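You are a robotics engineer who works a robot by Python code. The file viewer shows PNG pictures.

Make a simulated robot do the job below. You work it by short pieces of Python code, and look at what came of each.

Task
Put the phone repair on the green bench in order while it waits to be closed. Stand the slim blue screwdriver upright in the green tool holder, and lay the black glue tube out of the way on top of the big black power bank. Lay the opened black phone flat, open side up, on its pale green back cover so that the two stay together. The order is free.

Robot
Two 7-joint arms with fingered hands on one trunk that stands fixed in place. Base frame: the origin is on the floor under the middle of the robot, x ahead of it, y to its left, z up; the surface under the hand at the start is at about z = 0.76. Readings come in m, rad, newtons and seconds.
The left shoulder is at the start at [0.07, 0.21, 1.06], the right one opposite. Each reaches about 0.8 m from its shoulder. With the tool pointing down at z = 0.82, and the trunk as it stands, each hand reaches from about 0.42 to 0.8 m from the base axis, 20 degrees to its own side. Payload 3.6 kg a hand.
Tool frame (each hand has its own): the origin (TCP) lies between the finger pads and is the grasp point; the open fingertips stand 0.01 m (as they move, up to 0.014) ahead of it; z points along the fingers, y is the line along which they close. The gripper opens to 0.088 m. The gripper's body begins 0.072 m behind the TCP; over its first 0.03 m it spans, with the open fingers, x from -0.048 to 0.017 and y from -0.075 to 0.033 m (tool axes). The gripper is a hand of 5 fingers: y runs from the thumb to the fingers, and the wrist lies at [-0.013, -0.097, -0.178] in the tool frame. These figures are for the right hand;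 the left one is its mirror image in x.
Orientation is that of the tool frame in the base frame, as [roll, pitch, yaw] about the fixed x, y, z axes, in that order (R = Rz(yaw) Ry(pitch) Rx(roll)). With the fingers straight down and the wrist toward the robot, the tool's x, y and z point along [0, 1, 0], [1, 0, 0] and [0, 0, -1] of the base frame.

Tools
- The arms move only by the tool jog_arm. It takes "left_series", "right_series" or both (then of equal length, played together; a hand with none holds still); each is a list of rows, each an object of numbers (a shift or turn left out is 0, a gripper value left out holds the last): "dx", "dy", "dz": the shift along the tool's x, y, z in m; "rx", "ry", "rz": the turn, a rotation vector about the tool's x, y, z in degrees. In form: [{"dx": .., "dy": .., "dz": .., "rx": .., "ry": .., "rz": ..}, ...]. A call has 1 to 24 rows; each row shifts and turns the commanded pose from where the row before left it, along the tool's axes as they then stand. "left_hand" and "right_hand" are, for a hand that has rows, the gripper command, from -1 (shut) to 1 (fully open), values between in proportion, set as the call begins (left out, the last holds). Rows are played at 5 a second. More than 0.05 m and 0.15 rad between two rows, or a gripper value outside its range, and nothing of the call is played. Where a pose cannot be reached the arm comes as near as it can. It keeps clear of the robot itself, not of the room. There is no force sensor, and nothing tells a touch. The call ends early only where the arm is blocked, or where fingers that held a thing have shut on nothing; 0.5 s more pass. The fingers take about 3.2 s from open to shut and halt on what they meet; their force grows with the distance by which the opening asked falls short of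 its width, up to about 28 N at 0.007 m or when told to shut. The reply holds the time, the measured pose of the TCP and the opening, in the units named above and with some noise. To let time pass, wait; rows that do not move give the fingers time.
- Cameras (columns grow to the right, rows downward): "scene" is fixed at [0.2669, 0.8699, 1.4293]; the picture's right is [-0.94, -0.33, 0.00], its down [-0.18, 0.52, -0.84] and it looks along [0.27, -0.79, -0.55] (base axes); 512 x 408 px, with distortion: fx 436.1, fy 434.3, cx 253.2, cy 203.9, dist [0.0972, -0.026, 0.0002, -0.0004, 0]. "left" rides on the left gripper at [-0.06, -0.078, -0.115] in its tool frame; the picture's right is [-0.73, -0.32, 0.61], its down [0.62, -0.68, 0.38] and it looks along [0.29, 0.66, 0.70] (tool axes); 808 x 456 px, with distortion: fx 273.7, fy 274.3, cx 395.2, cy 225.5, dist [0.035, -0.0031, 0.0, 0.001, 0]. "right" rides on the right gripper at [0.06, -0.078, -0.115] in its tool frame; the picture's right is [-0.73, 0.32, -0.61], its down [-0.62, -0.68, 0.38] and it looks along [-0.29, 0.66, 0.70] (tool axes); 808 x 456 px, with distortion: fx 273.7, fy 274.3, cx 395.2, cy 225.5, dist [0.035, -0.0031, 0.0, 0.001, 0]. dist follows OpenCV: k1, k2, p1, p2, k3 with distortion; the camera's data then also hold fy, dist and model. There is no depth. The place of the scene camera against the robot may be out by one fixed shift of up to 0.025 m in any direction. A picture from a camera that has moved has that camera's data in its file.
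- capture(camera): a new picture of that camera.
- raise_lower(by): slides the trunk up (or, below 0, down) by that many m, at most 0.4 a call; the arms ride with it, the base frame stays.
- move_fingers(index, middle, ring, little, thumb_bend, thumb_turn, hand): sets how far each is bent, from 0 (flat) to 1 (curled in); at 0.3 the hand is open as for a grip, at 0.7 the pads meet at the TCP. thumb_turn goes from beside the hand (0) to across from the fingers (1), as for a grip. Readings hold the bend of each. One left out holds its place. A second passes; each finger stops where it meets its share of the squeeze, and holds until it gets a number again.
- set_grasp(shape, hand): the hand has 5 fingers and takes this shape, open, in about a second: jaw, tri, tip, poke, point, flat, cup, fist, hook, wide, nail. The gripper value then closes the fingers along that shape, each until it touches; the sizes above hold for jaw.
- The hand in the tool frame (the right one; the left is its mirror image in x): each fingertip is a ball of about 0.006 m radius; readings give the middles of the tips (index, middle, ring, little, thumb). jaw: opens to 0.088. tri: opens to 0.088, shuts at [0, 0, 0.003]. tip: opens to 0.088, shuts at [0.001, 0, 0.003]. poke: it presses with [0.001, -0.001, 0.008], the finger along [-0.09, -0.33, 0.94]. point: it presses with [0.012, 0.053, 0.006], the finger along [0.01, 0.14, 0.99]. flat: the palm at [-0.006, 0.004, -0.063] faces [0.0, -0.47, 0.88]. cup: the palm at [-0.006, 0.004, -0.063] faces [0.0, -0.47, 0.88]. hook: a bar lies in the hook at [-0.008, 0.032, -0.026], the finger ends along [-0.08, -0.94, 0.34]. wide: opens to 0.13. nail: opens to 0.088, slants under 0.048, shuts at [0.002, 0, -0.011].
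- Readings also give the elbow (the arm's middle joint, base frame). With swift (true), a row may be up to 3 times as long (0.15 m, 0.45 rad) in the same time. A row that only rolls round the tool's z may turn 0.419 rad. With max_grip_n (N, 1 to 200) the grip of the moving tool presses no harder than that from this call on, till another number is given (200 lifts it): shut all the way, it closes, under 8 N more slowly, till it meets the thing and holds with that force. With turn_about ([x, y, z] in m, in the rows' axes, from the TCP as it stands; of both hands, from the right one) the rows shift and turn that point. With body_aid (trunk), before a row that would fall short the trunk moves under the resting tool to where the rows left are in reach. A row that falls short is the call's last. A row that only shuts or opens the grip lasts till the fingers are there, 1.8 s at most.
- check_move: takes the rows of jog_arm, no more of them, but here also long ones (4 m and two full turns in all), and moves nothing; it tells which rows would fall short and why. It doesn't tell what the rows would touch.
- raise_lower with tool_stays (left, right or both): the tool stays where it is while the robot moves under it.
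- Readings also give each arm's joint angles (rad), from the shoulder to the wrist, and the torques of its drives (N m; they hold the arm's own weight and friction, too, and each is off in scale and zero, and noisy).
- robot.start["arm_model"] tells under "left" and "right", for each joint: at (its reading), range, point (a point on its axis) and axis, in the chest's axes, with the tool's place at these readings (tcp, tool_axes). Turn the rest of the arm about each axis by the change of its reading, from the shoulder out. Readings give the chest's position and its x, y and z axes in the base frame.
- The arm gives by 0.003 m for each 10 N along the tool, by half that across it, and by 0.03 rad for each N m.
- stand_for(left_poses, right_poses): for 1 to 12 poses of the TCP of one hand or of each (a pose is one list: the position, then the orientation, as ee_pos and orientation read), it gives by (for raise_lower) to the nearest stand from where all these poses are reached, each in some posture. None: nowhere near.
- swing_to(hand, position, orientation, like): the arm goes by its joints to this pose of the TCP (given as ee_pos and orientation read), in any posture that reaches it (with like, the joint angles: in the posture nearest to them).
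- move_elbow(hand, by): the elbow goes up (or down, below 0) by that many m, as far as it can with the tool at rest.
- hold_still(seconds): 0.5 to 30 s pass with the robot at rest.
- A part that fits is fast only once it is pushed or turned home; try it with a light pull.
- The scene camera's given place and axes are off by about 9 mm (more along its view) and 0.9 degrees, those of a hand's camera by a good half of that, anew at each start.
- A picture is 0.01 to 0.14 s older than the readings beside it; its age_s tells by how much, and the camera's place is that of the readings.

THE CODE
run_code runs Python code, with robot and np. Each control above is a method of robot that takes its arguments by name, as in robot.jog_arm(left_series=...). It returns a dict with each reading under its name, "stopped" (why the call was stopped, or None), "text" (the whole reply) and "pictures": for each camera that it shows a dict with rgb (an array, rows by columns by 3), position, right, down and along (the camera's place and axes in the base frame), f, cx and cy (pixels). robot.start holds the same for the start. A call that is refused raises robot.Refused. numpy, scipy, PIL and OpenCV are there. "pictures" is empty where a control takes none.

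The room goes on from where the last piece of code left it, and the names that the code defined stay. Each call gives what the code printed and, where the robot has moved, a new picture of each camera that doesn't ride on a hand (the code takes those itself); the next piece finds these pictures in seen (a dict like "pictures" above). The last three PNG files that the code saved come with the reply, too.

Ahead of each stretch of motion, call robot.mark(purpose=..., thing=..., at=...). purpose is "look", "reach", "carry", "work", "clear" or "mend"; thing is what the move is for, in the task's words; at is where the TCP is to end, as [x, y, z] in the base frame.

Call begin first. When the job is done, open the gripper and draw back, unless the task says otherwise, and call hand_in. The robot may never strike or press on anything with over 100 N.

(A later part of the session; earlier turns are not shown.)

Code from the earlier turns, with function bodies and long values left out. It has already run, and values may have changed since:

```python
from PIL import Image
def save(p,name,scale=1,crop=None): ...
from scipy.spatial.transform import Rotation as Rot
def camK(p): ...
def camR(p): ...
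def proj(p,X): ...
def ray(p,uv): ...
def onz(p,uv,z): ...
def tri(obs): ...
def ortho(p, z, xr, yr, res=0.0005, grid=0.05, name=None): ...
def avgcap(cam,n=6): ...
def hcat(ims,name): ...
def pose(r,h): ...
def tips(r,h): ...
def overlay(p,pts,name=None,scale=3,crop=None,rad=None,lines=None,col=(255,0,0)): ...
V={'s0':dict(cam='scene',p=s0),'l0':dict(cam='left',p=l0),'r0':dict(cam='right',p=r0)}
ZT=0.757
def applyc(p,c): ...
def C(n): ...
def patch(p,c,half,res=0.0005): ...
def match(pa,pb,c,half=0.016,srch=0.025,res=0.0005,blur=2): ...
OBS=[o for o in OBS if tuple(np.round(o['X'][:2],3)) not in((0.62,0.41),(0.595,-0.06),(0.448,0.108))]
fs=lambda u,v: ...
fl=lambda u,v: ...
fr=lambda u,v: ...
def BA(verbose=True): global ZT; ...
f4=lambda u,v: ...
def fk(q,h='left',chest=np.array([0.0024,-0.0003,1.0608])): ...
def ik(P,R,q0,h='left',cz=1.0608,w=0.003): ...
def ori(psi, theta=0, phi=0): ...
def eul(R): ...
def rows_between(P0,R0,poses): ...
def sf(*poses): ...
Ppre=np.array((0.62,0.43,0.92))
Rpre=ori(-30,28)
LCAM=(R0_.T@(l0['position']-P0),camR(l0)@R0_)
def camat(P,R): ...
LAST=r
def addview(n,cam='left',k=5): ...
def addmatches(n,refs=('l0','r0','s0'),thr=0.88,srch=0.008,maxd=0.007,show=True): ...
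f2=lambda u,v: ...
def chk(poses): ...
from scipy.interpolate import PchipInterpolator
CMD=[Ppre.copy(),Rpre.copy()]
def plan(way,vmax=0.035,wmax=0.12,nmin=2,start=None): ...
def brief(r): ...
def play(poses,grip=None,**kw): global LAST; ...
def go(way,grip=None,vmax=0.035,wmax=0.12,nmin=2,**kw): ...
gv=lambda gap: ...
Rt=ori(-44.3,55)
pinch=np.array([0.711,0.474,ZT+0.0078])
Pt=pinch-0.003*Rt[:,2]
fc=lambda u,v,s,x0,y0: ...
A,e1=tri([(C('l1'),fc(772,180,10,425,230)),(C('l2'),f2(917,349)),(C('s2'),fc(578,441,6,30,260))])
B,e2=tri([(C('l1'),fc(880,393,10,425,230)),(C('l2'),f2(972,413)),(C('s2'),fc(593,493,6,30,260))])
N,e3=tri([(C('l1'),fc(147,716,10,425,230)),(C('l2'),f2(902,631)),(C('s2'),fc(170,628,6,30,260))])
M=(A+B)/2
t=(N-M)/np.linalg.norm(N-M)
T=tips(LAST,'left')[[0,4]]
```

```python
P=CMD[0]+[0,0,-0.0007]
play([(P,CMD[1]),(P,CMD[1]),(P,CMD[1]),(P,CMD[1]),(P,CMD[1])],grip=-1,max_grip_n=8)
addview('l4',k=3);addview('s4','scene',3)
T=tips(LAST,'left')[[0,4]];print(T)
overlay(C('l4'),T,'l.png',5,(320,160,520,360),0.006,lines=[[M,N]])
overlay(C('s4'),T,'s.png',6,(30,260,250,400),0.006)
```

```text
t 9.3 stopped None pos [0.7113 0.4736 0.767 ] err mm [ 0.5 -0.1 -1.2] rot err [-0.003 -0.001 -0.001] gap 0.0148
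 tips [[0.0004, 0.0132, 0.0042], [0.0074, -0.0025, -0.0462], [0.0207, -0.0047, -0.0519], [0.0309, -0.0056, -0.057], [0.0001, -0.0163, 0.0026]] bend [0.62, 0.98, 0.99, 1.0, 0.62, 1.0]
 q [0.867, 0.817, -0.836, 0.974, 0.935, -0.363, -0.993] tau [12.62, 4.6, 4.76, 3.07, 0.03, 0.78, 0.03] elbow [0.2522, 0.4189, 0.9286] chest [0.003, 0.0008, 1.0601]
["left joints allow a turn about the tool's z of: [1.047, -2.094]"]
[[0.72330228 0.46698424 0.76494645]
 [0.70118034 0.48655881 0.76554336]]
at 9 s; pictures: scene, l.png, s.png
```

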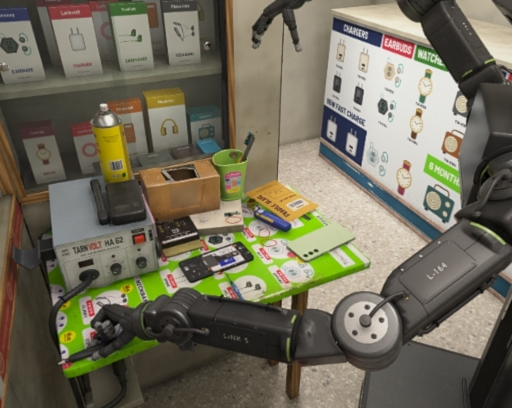

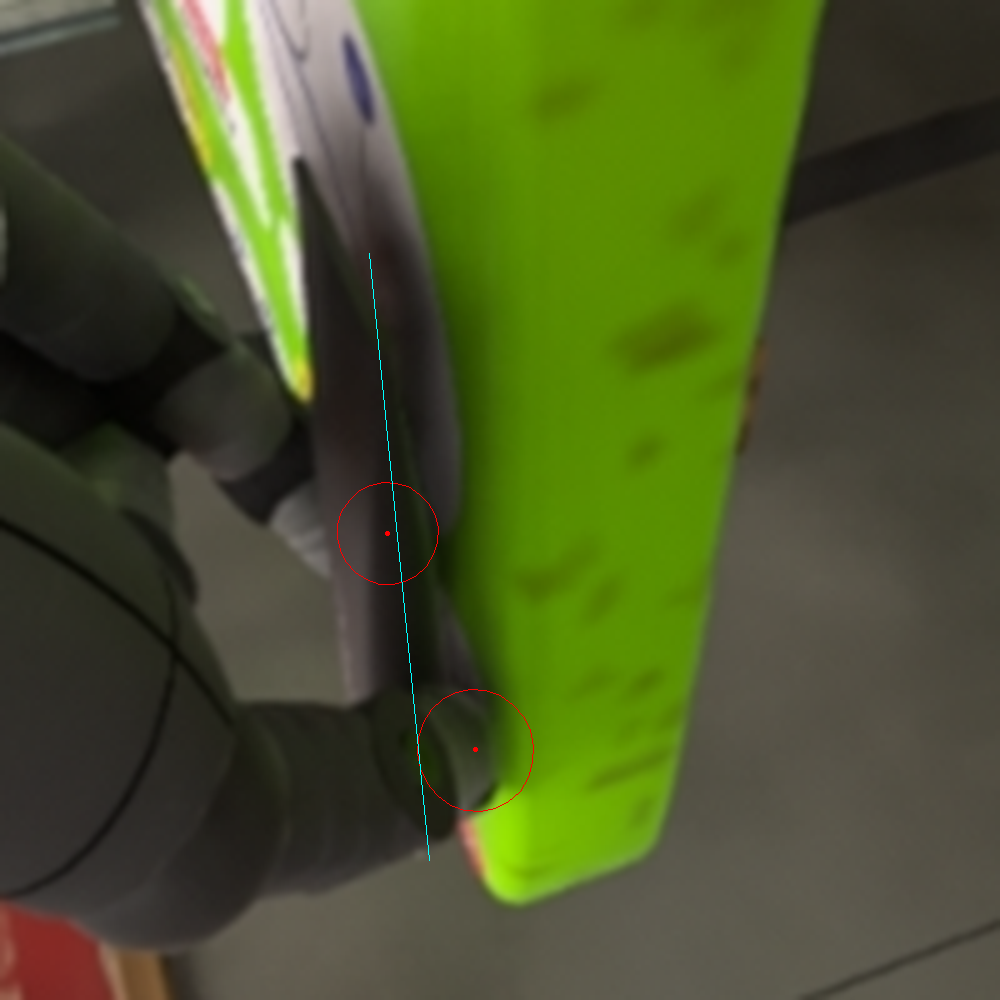

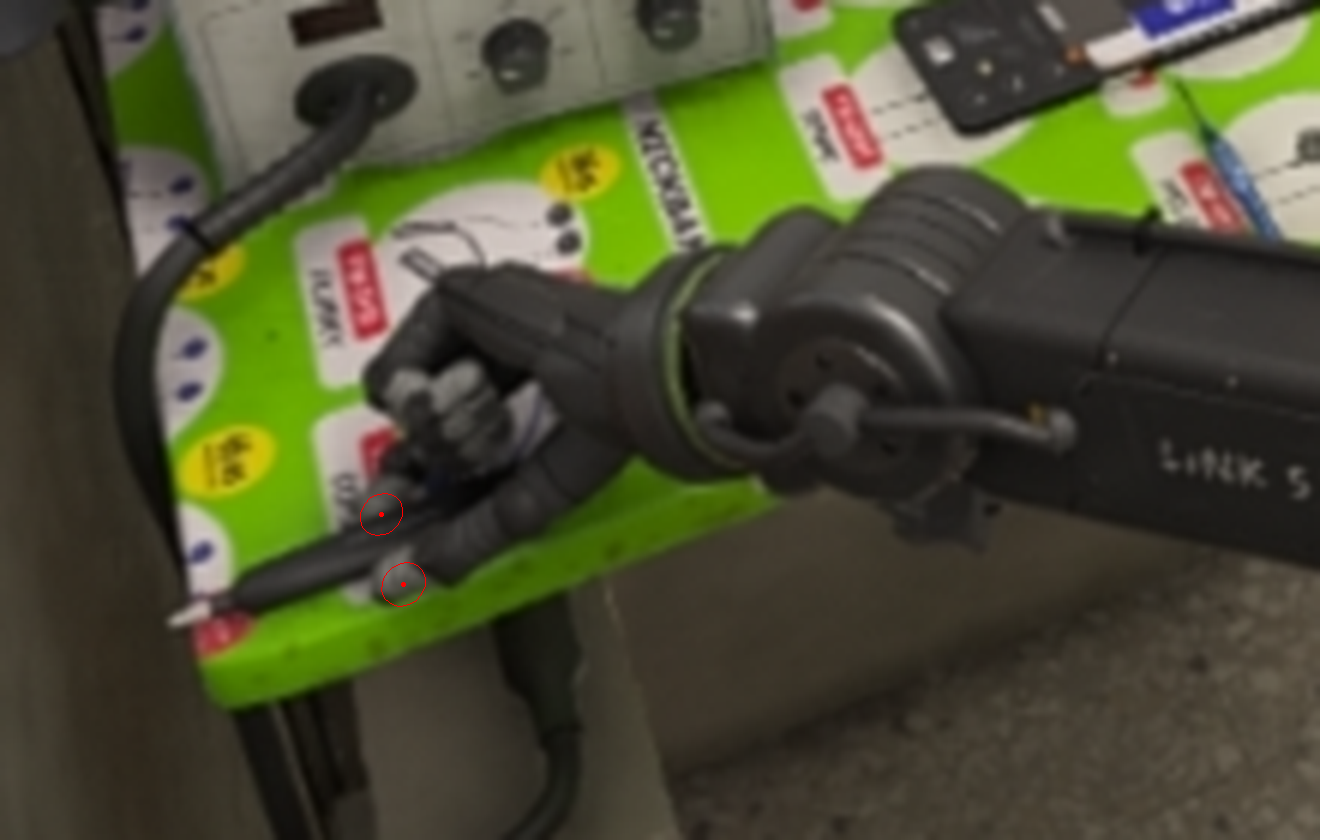

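```python
Zgrasp_tube=CMD[0][2]
robot.mark(purpose='carry',thing='black glue tube',at=[0.778,0.222,0.933])
P=CMD[0].copy()
go([(P+[0,0,0.02],Rt),(P+[0.0,-0.03,0.085],ori(-50,55))],vmax=0.02)
addview('l5',k=3);addview('s5','scene',3)
T=tips(LAST,'left')[[0,4]];print(T)
overlay(C('l5'),T,'l.png',2,None,0.006)
overlay(C('s5'),T,'s.png',6,(30,240,250,380),0.006)
for psi,P in((-95,(0.777,0.224)),(-98,(0.777,0.224)),(-100,(0.773,0.228))):
    print(psi,chk([((0.70,0.37,0.975),ori(-68,55)),((*P,0.97),ori(psi,55)),((*P,0.932),ori(psi,55))]),ik(np.array([*P,0.932]),ori(psi,55),np.array([1.2,.4,-.6,.8,1.4,-1,-1.9]))[0].round(2))
```

```text
t 11.1 stopped None pos [0.7093 0.4448 0.8533] err mm [-1.5  1.1  0.1] rot err [-0.003  0.003 -0.001] gap 0.0141
 tips [[0.0004, 0.0132, 0.0042], [0.0074, -0.0025, -0.0462], [0.0207, -0.0047, -0.0519], [0.0309, -0.0056, -0.057], [0.0001, -0.0148, 0.0031]] bend [0.62, 0.98, 0.99, 1.0, 0.63, 1.0]
 q [0.951, 0.915, -0.82, 1.199, 1.011, -0.557, -1.016] tau [12.78, 5.55, 5.07, 2.65, -0.07, 0.66, 0.03] elbow [0.25, 0.4421, 0.9583] chest [0.0032, 0.0008, 1.0601]
["left joints allow a turn about the tool's z of: [1.571, -1.571]"]
[[0.72058547 0.43703438 0.85120874]
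 [0.70177921 0.45780649 0.85158857]]
-95 every row is in reach [ 1.29  0.37 -0.54  0.6   1.5  -1.09 -2.16]
-98 every row is in reach [ 1.34  0.33 -0.52  0.46  1.52 -1.14 -2.28]
-100 every row is in reach [ 1.36  0.33 -0.5   0.41  1.54 -1.18 -2.33]
at 11 s; pictures: scene, l.png, s.png
```

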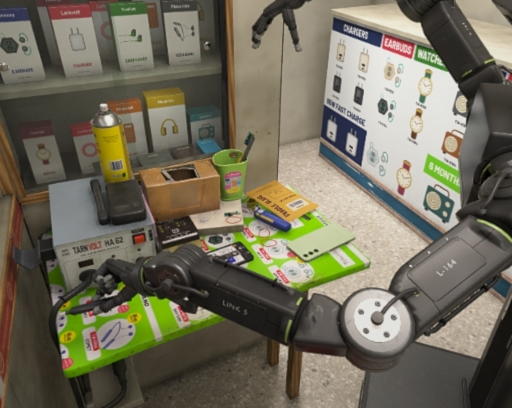

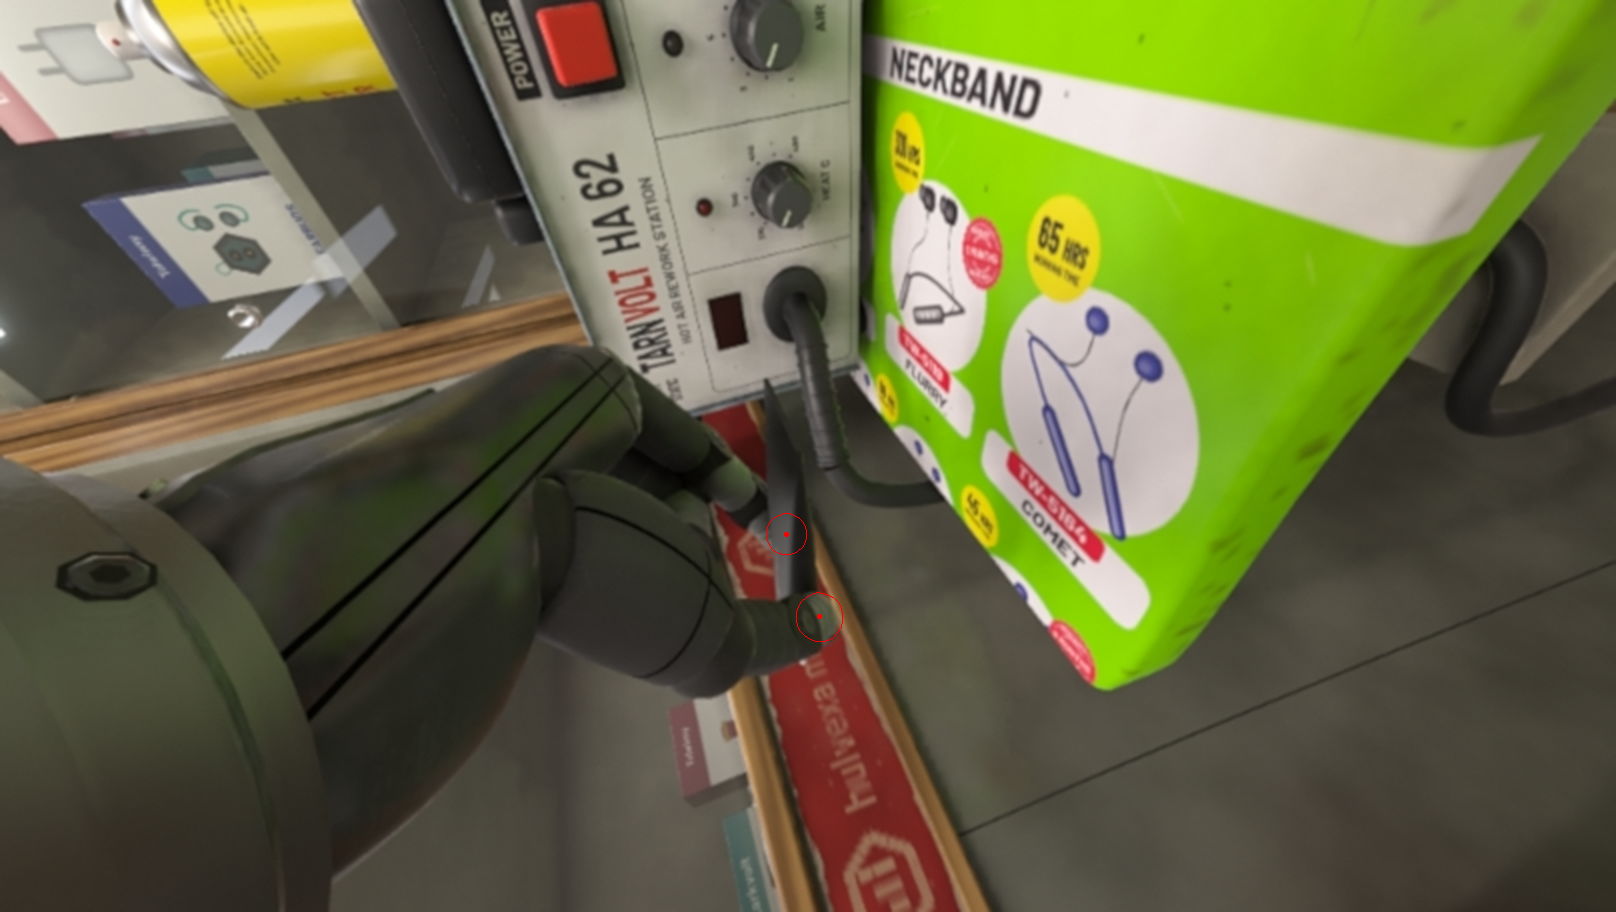

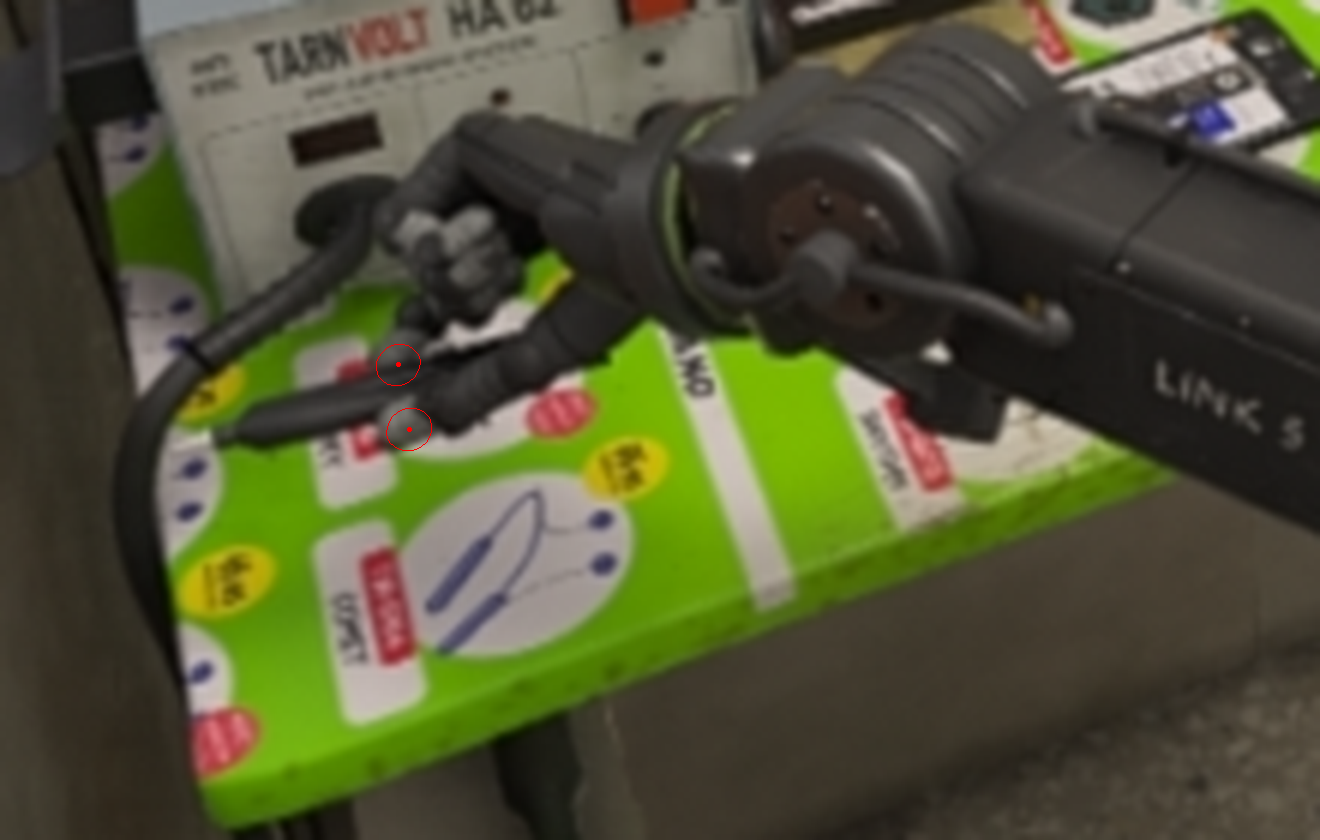

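```python
Rp=ori(-98,55)
go([((0.712,0.39,0.965),ori(-65,55)),((0.75,0.28,0.98),ori(-88,55)),((0.776,0.224,0.962),Rp)],vmax=0.03,wmax=0.1)
addview('l6',k=4);addview('s6','scene',4)
T=tips(LAST,'left')[[0,4]];print(T)
PB=np.array([(0.716,0.247,0.924),(0.808,0.138,0.924),(0.862,0.183,0.924),(0.770,0.292,0.924),(0.716,0.247,0.924)])
overlay(C('l6'),T,'l.png',2,None,0.006,lines=[PB])
overlay(C('s6'),T,'s.png',7,(30,130,230,280),0.006,lines=[PB])
```

```text
t 15.0 stopped None pos [0.7753 0.2235 0.9616] err mm [-0.7 -0.5 -0.4] rot err [-0.002  0.     0.006] gap 0.0169
 tips [[0.0005, 0.0131, 0.0025], [0.0074, -0.0025, -0.0462], [0.0207, -0.0047, -0.0519], [0.0309, -0.0056, -0.057], [0.0001, -0.0164, 0.0029]] bend [0.63, 0.98, 0.99, 1.0, 0.62, 1.0]
 q [1.396, 0.4, -0.728, 0.543, 1.695, -1.112, -2.187] tau [16.08, 0.73, 3.08, 4.21, 0.52, 0.36, 0.01] elbow [0.3577, 0.3084, 1.0282] chest [0.0034, 0.0002, 1.0602]
["left joints allow a turn about the tool's z of: [0.175, -1.047]"]
[[0.77586414 0.21020348 0.9606028 ]
 [0.77990088 0.23942493 0.95998493]]
at 15 s; pictures: scene, l.png, s.png
```

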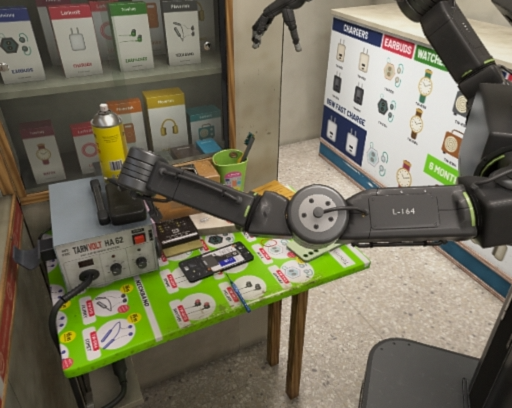

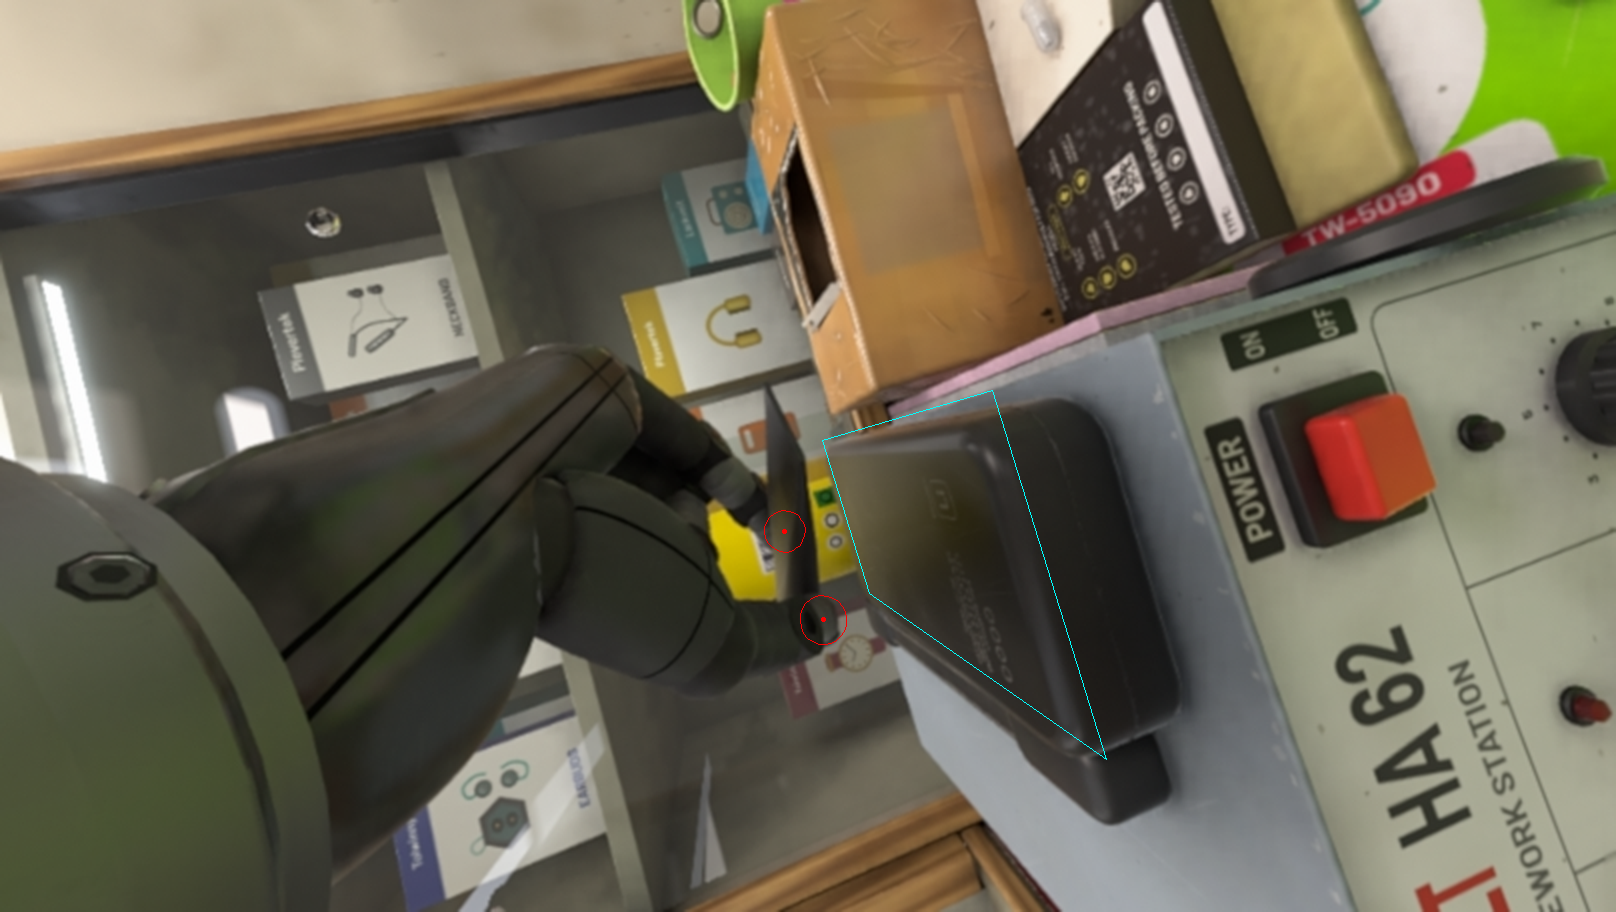

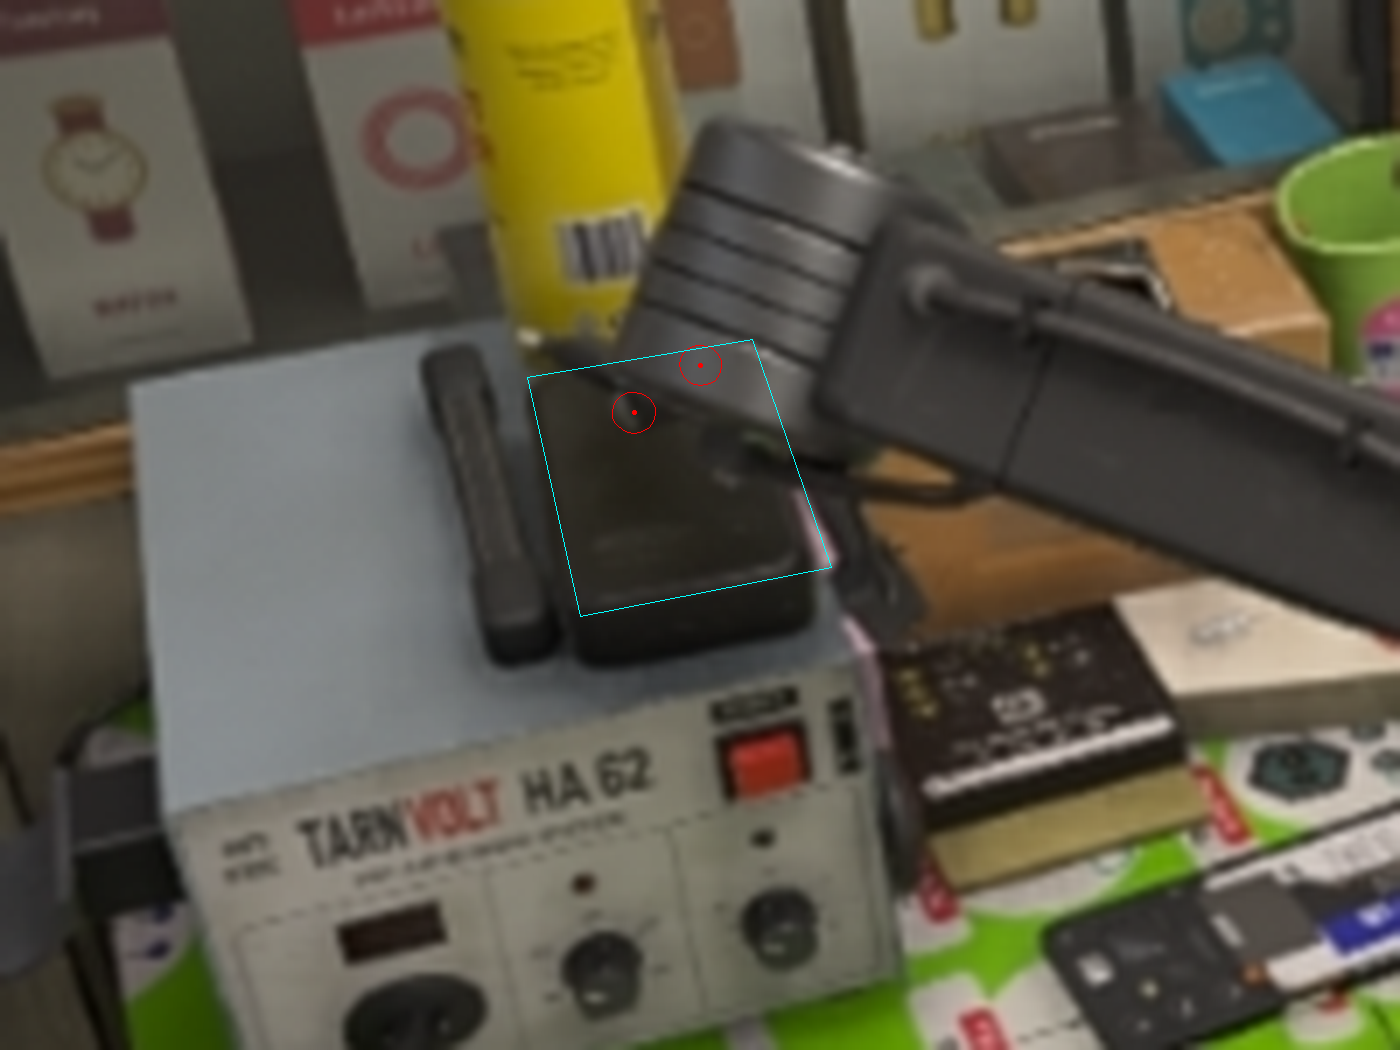

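```python
addmatches('l5',refs=('l1',),show=False)
for o in OBS:
    if o.get('name')=='stFR': o['obs']['l6']=f2(1153,337)
    if o.get('name')=='boxFL': o['obs']['l6']=f2(877,388)
OBS.append(dict(plane=False,X=np.array([0.751,0.237,0.925]),obs=dict(l0=fl(353,535),r0=f4(492,192),l6=f2(941,500)),name='pbt',sig=0.7))
BA()
for o in OBS:
    if 'name' in o: print(o['name'],o['X'].round(4),{n:(proj(C(n),o['X'])[0]-uv).round(1).tolist() for n,uv in o['obs'].items()})
print(Zgrasp_tube-ZT)
```

```text
scene [-10.8   1.9  -7.6  -3.4   6.2  -0.2] +- [3.5 2.6 1.8 2.7 3.4 2.1]
left [ 0.  -4.  -2.2  0.9  7.3 -0.4] +- [1.4 1.2 1.1 2.6 1.9 2.4]
right [-0.7  0.7  4.8  7.7 -2.9 -7.5] +- [1.9 1.7 2.2 3.2 3.9 2.9]
ZT 0.7599 +- 0.0016 pt sd [0.0011 0.0012]
l0 35 rms 0.34 [-0.1  0.  -0.2  0.2 -0.   0.3]
l1 14 rms 0.16 [ 0.3 -0.2  0.   0.3  0.9  0.1]
l2 5 rms 0.07 [-0.2  0.1  0.1 -0.3 -0.1 -0.3]
l5 7 rms 0.08 [-0.1  0.1  0.2 -0.2 -0.5 -0.1]
l6 3 rms 0.16 [ 0.2 -0.2 -0.2  0.1  0.2 -0.1]
r0 17 rms 0.22 [-0.   0.   0.1  0.5 -0.2 -0.5]
s0 34 rms 0.57 [0.]
stFR [0.7079 0.253  0.8965] {'s0': [-2.6, 1.5], 'l0': [-1.1, -1.5], 'l1': [-0.2, -0.6], 'l6': [0.2, -0.3]}
stFL [0.849  0.3752 0.8949] {'s0': [-0.1, 0.4], 'l0': [-0.4, 0.4], 'l1': [-0.1, -0.5]}
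stBL [1.0109 0.1925 0.896 ] {'s0': [-0.1, -0.1], 'l0': [0.1, 0.1]}
boxFL [0.8062 0.113  0.8848] {'s0': [0.8, -1.3], 'l0': [-1.0, 1.2], 'r0': [0.4, 0.6], 'l6': [-0.1, 0.1]}
boxFR [0.6609 0.0027 0.8881] {'s0': [0.5, -0.6], 'l0': [0.2, 0.6], 'r0': [0.4, -0.4]}
boxBR [ 0.7222 -0.0614  0.887 ] {'s0': [-2.6, 1.4], 'l0': [0.7, -0.5], 'r0': [-0.5, -0.4]}
boxFRb [0.6652 0.004  0.7855] {'s0': [0.3, -0.3], 'l0': [-0.4, 0.0], 'r0': [0.1, 0.4]}
slabFR [0.5833 0.0465 0.7822] {'s0': [0.3, 0.6], 'l0': [-0.2, -0.6], 'r0': [-0.1, 0.1]}
pbt [0.7522 0.2358 0.9242] {'l0': [-0.1, -0.4], 'r0': [-0.1, 0.1], 'l6': [0.0, 0.0]}
0.008255578533105878
at 15 s; pictures: none, as the robot has not moved
```

```python
go([((0.7775,0.2235,0.9325),Rp)],vmax=0.012)
addview('l7',k=4);addview('s7','scene',2)
T=tips(LAST,'left')[[0,4]];print(T)
overlay(C('l7'),None,'l.png',5,(310,130,530,370),0.006)
```

```text
t 16.4 stopped None pos [0.7766 0.2238 0.9315] err mm [-0.9  0.3 -1. ] rot err [-0.002  0.     0.006] gap 0.0169
 tips [[0.0005, 0.0131, 0.0025], [0.0074, -0.0025, -0.0462], [0.0207, -0.0047, -0.0519], [0.0309, -0.0056, -0.057], [0.0001, -0.0164, 0.0029]] bend [0.63, 0.98, 0.99, 1.0, 0.63, 1.0]
 q [1.353, 0.386, -0.707, 0.515, 1.698, -1.087, -2.246] tau [15.93, 1.01, 2.45, 4.37, 0.43, 0.3, 0.09] elbow [0.3598, 0.3077, 1.0204] chest [0.0034, 0.0001, 1.0602]
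["left joints allow a turn about the tool's z of: [0.0, -1.047]"]
[[0.77716414 0.21050348 0.9305028 ]
 [0.78120088 0.23972493 0.92988493]]
at 16 s; pictures: scene, l.png
```

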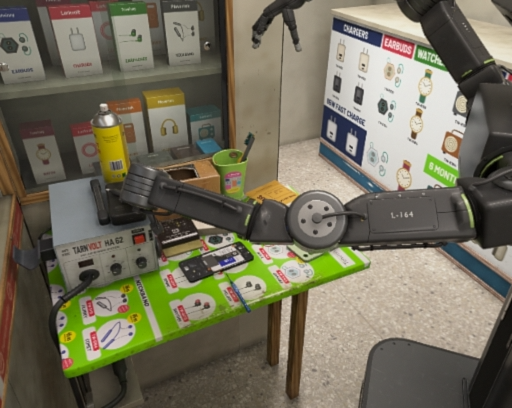

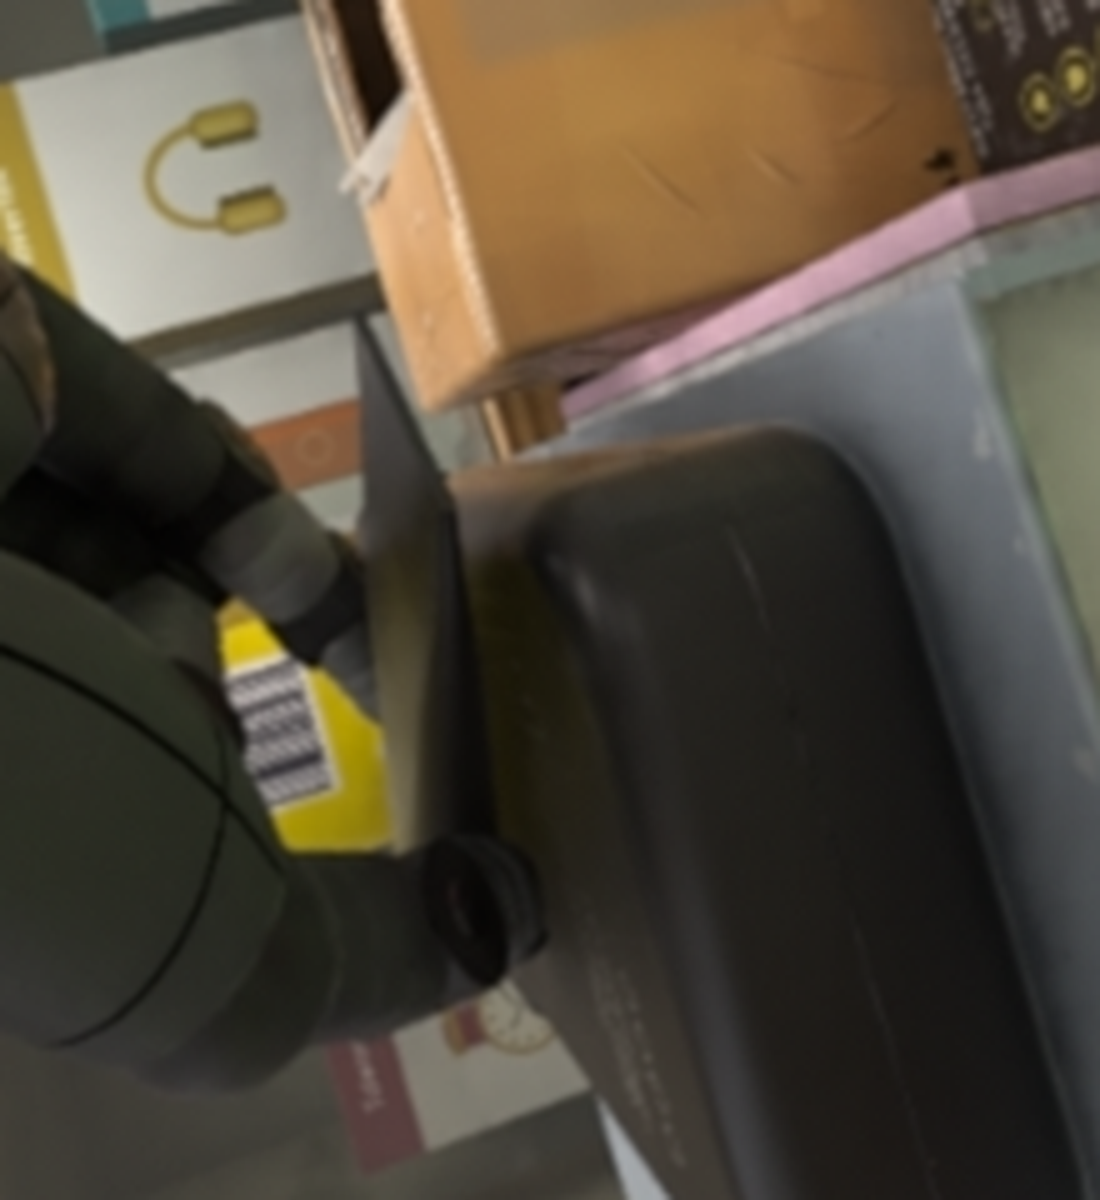

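```python
robot.mark(purpose='clear',thing='black glue tube',at=[0.755,0.232,0.99])
P=CMD[0].copy()
poses=[(P,Rp)]*4+plan([(P+[0,0,0.025],Rp),((0.755,0.232,0.99),ori(-90,50))],vmax=0.02,start=[P,Rp])
play(poses,grip=gv(0.034))
addview('l8',k=4);addview('s8','scene',2)
overlay(C('l8'),None,'l.png',2,None,0.006,lines=[PB])
```

```text
t 20.6 stopped None pos [0.7553 0.2324 0.9905] err mm [0.3 0.4 0.5] rot err [-0.004  0.002 -0.002] gap 0.0336
 tips [[-0.0001, 0.0221, 0.0029], [0.007, -0.0033, -0.0398], [0.0211, -0.0062, -0.0479], [0.0313, -0.007, -0.0519], [-0.0003, -0.0225, 0.0031]] bend [0.55, 0.93, 0.95, 0.96, 0.56, 1.0]
 q [1.388, 0.531, -0.824, 0.853, 1.599, -1.077, -1.777] tau [16.28, 0.06, 4.17, 3.3, 0.35, 0.42, 0.03] elbow [0.342, 0.3482, 1.0274] chest [0.0034, 0.0001, 1.0603]
["left joints allow a turn about the tool's z of: [0.524, -4.014]"]
at 21 s; pictures: scene, l.png
```

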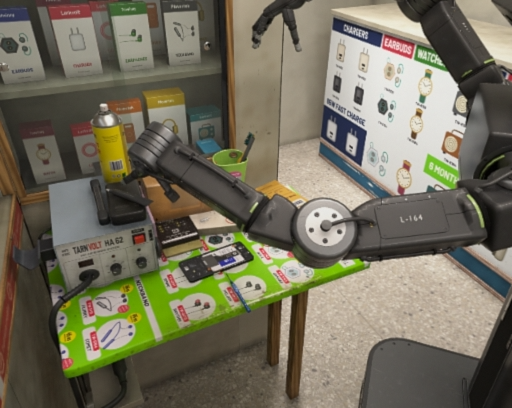

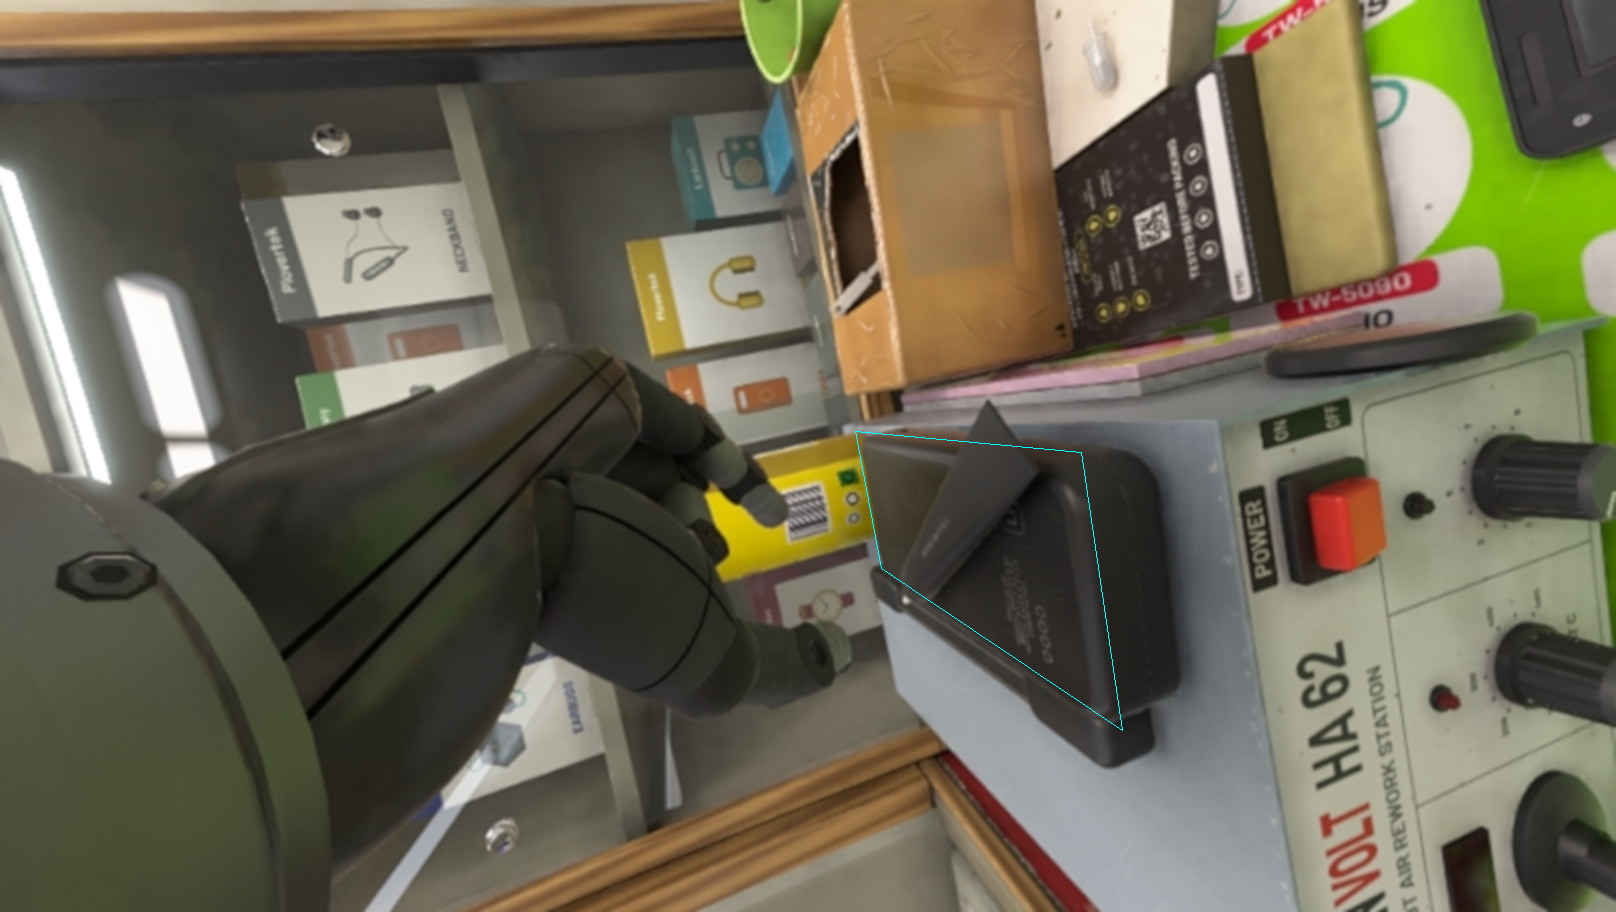

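```python
a=[ortho(C(n),ZT+0.004,(0.45,0.59),(0.19,0.33),0.00018,0.01) for n in('s0','l0')]
hcat(a,'a.png')
V['r1']=dict(cam='right',p=avgcap('right',12))
im=overlay(C('r1'),None,None,12,(235,215,325,305))
im=Image.fromarray((255*(np.asarray(im)/255.)**0.6).astype(np.uint8));im.save('b.png')
print('lock',tri([(C('l8'),f2(331,139)),(C('l6'),f2(323,222)),(C('s0'),fs(622,137)),(C('r0'),fr(928,320))]))
print('hole',tri([(C('l6'),f2(708,17)),(C('s1'),fs(703,463)),(C('r0'),f4(1203,1068))]))
Rs_=ori(45,-70)
way=[((0.64,0.28,0.98),None),((0.465,0.315,0.80),Rs_)]
rv=Rot.from_matrix(CMD[1].T@Rs_).as_rotvec();print(np.degrees(np.linalg.norm(rv)),rv/np.linalg.norm(rv))
way[0]=(way[0][0],CMD[1]@Rot.from_rotvec(rv*0.35).as_matrix())
pl=plan(way,0.035,0.14);print(len(pl))
q=np.array(LAST['left_joint angles'])
for P,R in pl[::2]:
    q,e,er,pts=ik(P,R,q);print(P.round(3),q.round(2),round(e,4),round(er,3),'elbow',pts[3].round(2),'cam',(P+R@LCAM[0]).round(2))
print(chk(pl[::2]+pl[-1:]))
```

```text
lock (array([ 0.74021508, -0.13763594,  1.16065706]), [0.0011, 0.0011, 0.0002, 0.0017])
hole (array([ 0.66497122, -0.10155414,  0.89461949]), [0.0015, 0.0024, 0.0015])
157.93780884245857 [-0.16344998 -0.33765221 -0.92697092]
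22
[0.75  0.235 0.99 ] [ 1.37  0.55 -0.81  0.89  1.61 -1.06 -1.73] 0.0 0.0 elbow [0.34 0.35 1.02] cam [0.62 0.31 1.02]
[0.723 0.247 0.989] [ 1.25  0.68 -0.76  1.1   1.65 -0.99 -1.46] 0.0 0.0 elbow [0.32 0.39 1.  ] cam [0.59 0.31 1.01]
[0.69  0.262 0.987] [ 1.12  0.82 -0.71  1.32  1.69 -0.87 -1.16] 0.0 0.0 elbow [0.28 0.42 0.98] cam [0.55 0.32 1.01]
[0.656 0.275 0.982] [ 0.99  0.96 -0.66  1.5   1.73 -0.73 -0.86] 0.0 0.0 elbow [0.24 0.45 0.97] cam [0.51 0.31 1.01]
[0.62  0.285 0.975] [ 0.85  1.12 -0.65  1.67  1.76 -0.56 -0.55] 0.0 0.0 elbow [0.2  0.48 0.98] cam [0.47 0.31 1.01]
[0.587 0.294 0.957] [ 0.71  1.3  -0.68  1.82  1.79 -0.31 -0.25] 0.0 0.0 elbow [0.16 0.5  1.  ] cam [0.44 0.31 1.  ]
[0.556 0.302 0.931] [ 0.37  1.4  -0.5   1.95  1.4  -0.11  0.38] 0.0003 0.004 elbow [0.12 0.51 1.01] cam [0.41 0.31 0.98]
[0.529 0.308 0.901] [ 0.34  1.54 -0.7   2.05  2.26  0.21 -0.19] 0.0003 0.002 elbow [0.1  0.52 1.04] cam [0.39 0.31 0.96]
[0.505 0.312 0.868] [ 0.26  1.58 -0.79  2.12  2.24  0.43  0.06] 0.0 0.0 elbow [0.1  0.52 1.05] cam [0.37 0.31 0.94]
[0.483 0.314 0.832] [ 0.18  1.56 -0.86  2.16  2.26  0.59  0.24] 0.0 0.0 elbow [0.1  0.52 1.04] cam [0.36 0.32 0.92]
[0.468 0.315 0.805] [ 0.13  1.53 -0.9   2.17  2.28  0.68  0.37] 0.0 0.0 elbow [0.09 0.52 1.03] cam [0.35 0.32 0.9 ]
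every row is in reach
at 21 s; pictures: scene, a.png, b.png
```

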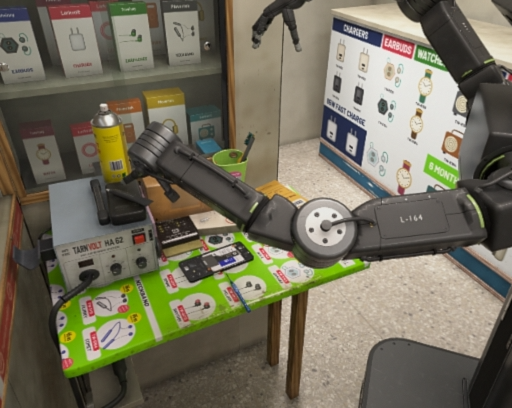

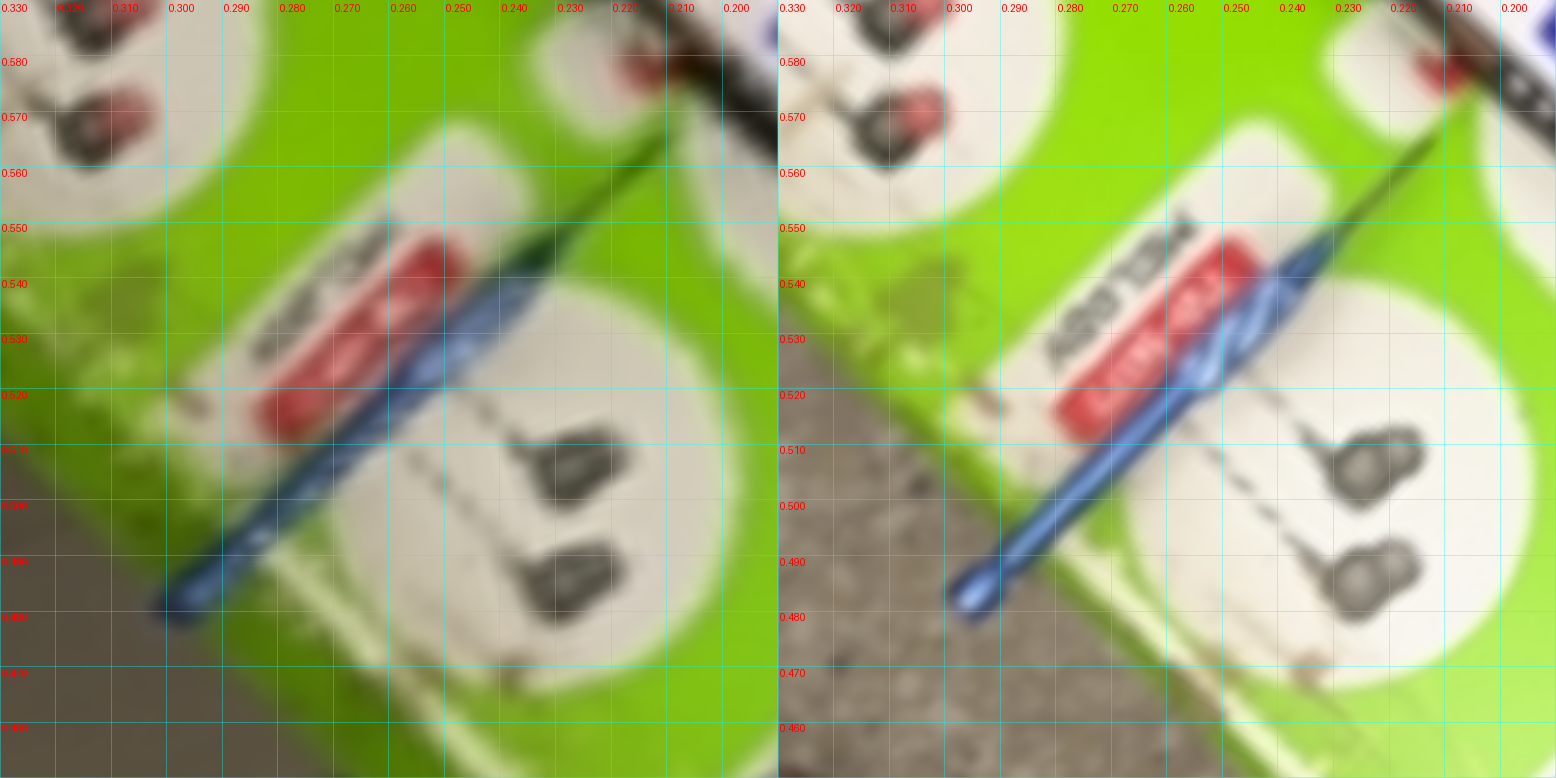

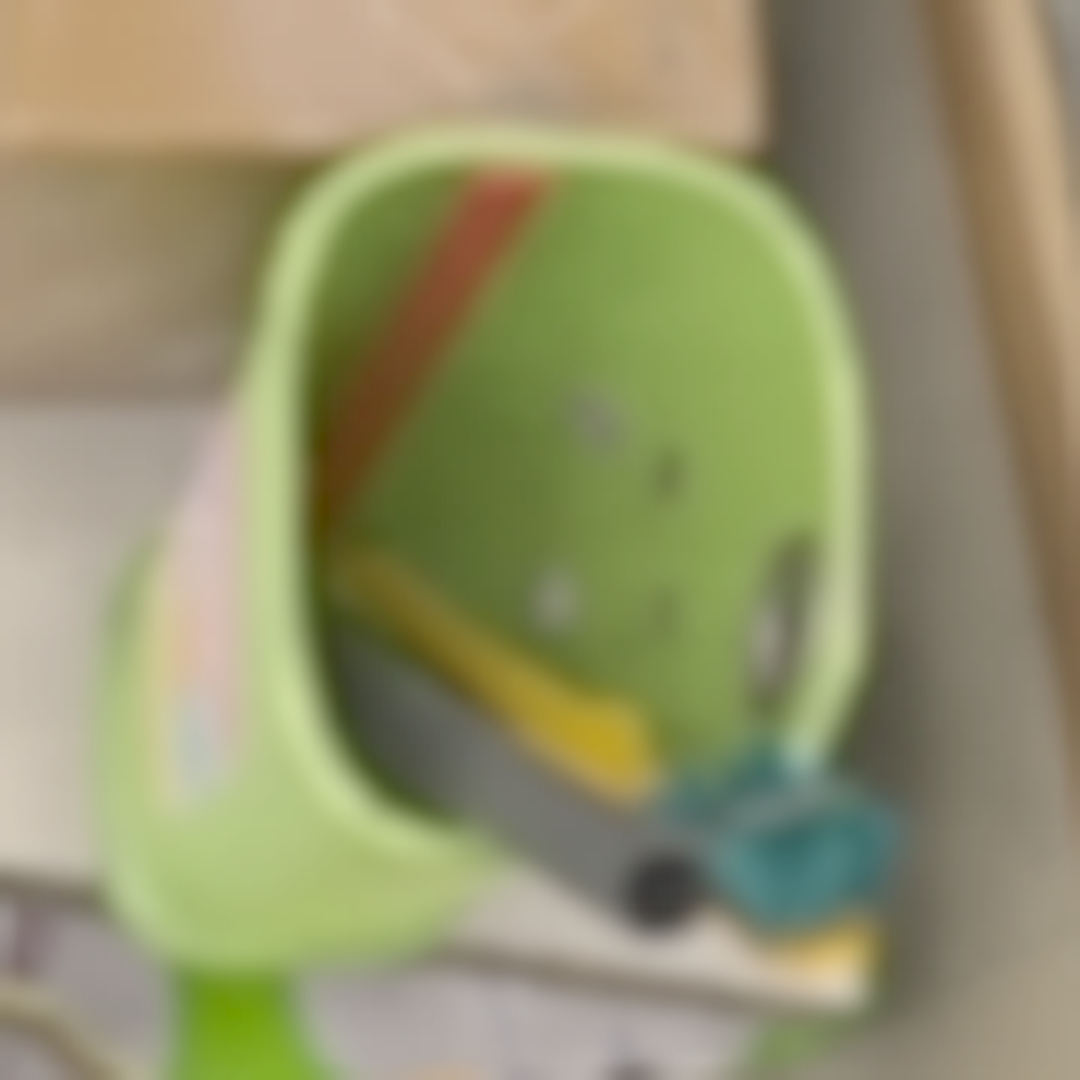

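```python
robot.mark(purpose='reach',thing='slim blue screwdriver',at=[0.489,0.289,0.767])
Rm=CMD[1]@Rot.from_rotvec(rv*0.42).as_matrix()
go([((0.585,0.285,0.965),Rm)],grip=gv(0.03),vmax=0.035,wmax=0.14)
addview('l9',k=4);addview('s9','scene',4)
overlay(C('l9'),None,'l.png',2,None,0.006)
overlay(C('s9'),None,'s.png',7,(30,130,230,280),0.006)
q=np.array(LAST['left_joint angles'])
Pps=np.array((0.468,0.31,0.80))
for q0 in ([0,0.3,0,2.0,0.3,-0.8,1.0],[0,0.6,-0.3,2.0,0.5,-0.6,1.0]):
    qe,e,er,pts=ik(Pps,Rs_,np.array(q0));print(qe.round(2),e,pts[3].round(2))
    for s in np.linspace(0,1,7):
        p,R,pts=fk(q+(qe-q)*s);print('  ',p.round(3),'elbow',pts[3].round(2),'cam',(p+R@LCAM[0]).round(2))
```

```text
t 23.2 stopped None pos [0.5845 0.2843 0.9647] err mm [-0.5 -0.7 -0.3] rot err [ 0.001 -0.003  0.002] gap 0.0304
 tips [[-0.0002, 0.0206, 0.0031], [0.0069, -0.0028, -0.039], [0.0212, -0.0061, -0.0465], [0.0299, -0.0073, -0.0517], [-0.0002, -0.0223, 0.0033]] bend [0.56, 0.93, 0.95, 0.96, 0.57, 1.0]
 q [0.686, 1.255, -0.585, 1.843, 1.742, -0.421, -0.447] tau [8.17, 7.54, 6.86, 1.65, 0.17, 0.73, 0.06] elbow [0.1547, 0.4956, 0.9905] chest [0.0029, 0.0007, 1.0598]
["left joints allow a turn about the tool's z of: [2.443, 0.0]"]
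[-0.38  0.37  0.35  2.17  0.77 -0.6   1.07] 3.852986436698437e-05 [-0.01  0.33  0.79]
   [0.582 0.284 0.968] elbow [0.16 0.5  0.99] cam [0.44 0.31 1.  ]
   [0.571 0.236 0.942] elbow [0.17 0.48 0.95] cam [0.43 0.27 0.98]
   [0.558 0.209 0.92 ] elbow [0.16 0.46 0.9 ] cam [0.42 0.25 0.97]
   [0.544 0.204 0.899] elbow [0.13 0.43 0.86] cam [0.41 0.24 0.96]
   [0.528 0.22  0.874] elbow [0.09 0.4  0.82] cam [0.4  0.25 0.94]
   [0.504 0.256 0.841] elbow [0.05 0.37 0.8 ] cam [0.38 0.28 0.92]
   [0.466 0.308 0.802] elbow [-0.01  0.33  0.79] cam [0.35 0.31 0.9 ]
[-0.42  0.48  0.3   2.17  0.69 -0.53  1.23] 3.3919775932899853e-05 [-0.01  0.36  0.8 ]
   [0.582 0.284 0.968] elbow [0.16 0.5  0.99] cam [0.44 0.31 1.  ]
   [0.571 0.242 0.937] elbow [0.16 0.48 0.95] cam [0.43 0.27 0.98]
   [0.557 0.217 0.912] elbow [0.15 0.46 0.91] cam [0.42 0.25 0.96]
   [0.542 0.212 0.888] elbow [0.13 0.44 0.87] cam [0.41 0.24 0.95]
   [0.525 0.227 0.864] elbow [0.09 0.42 0.83] cam [0.4  0.25 0.94]
   [0.502 0.26  0.835] elbow [0.04 0.39 0.81] cam [0.38 0.28 0.92]
   [0.466 0.308 0.802] elbow [-0.01  0.36  0.8 ] cam [0.35 0.31 0.9 ]
at 23 s; pictures: scene, l.png, s.png
```

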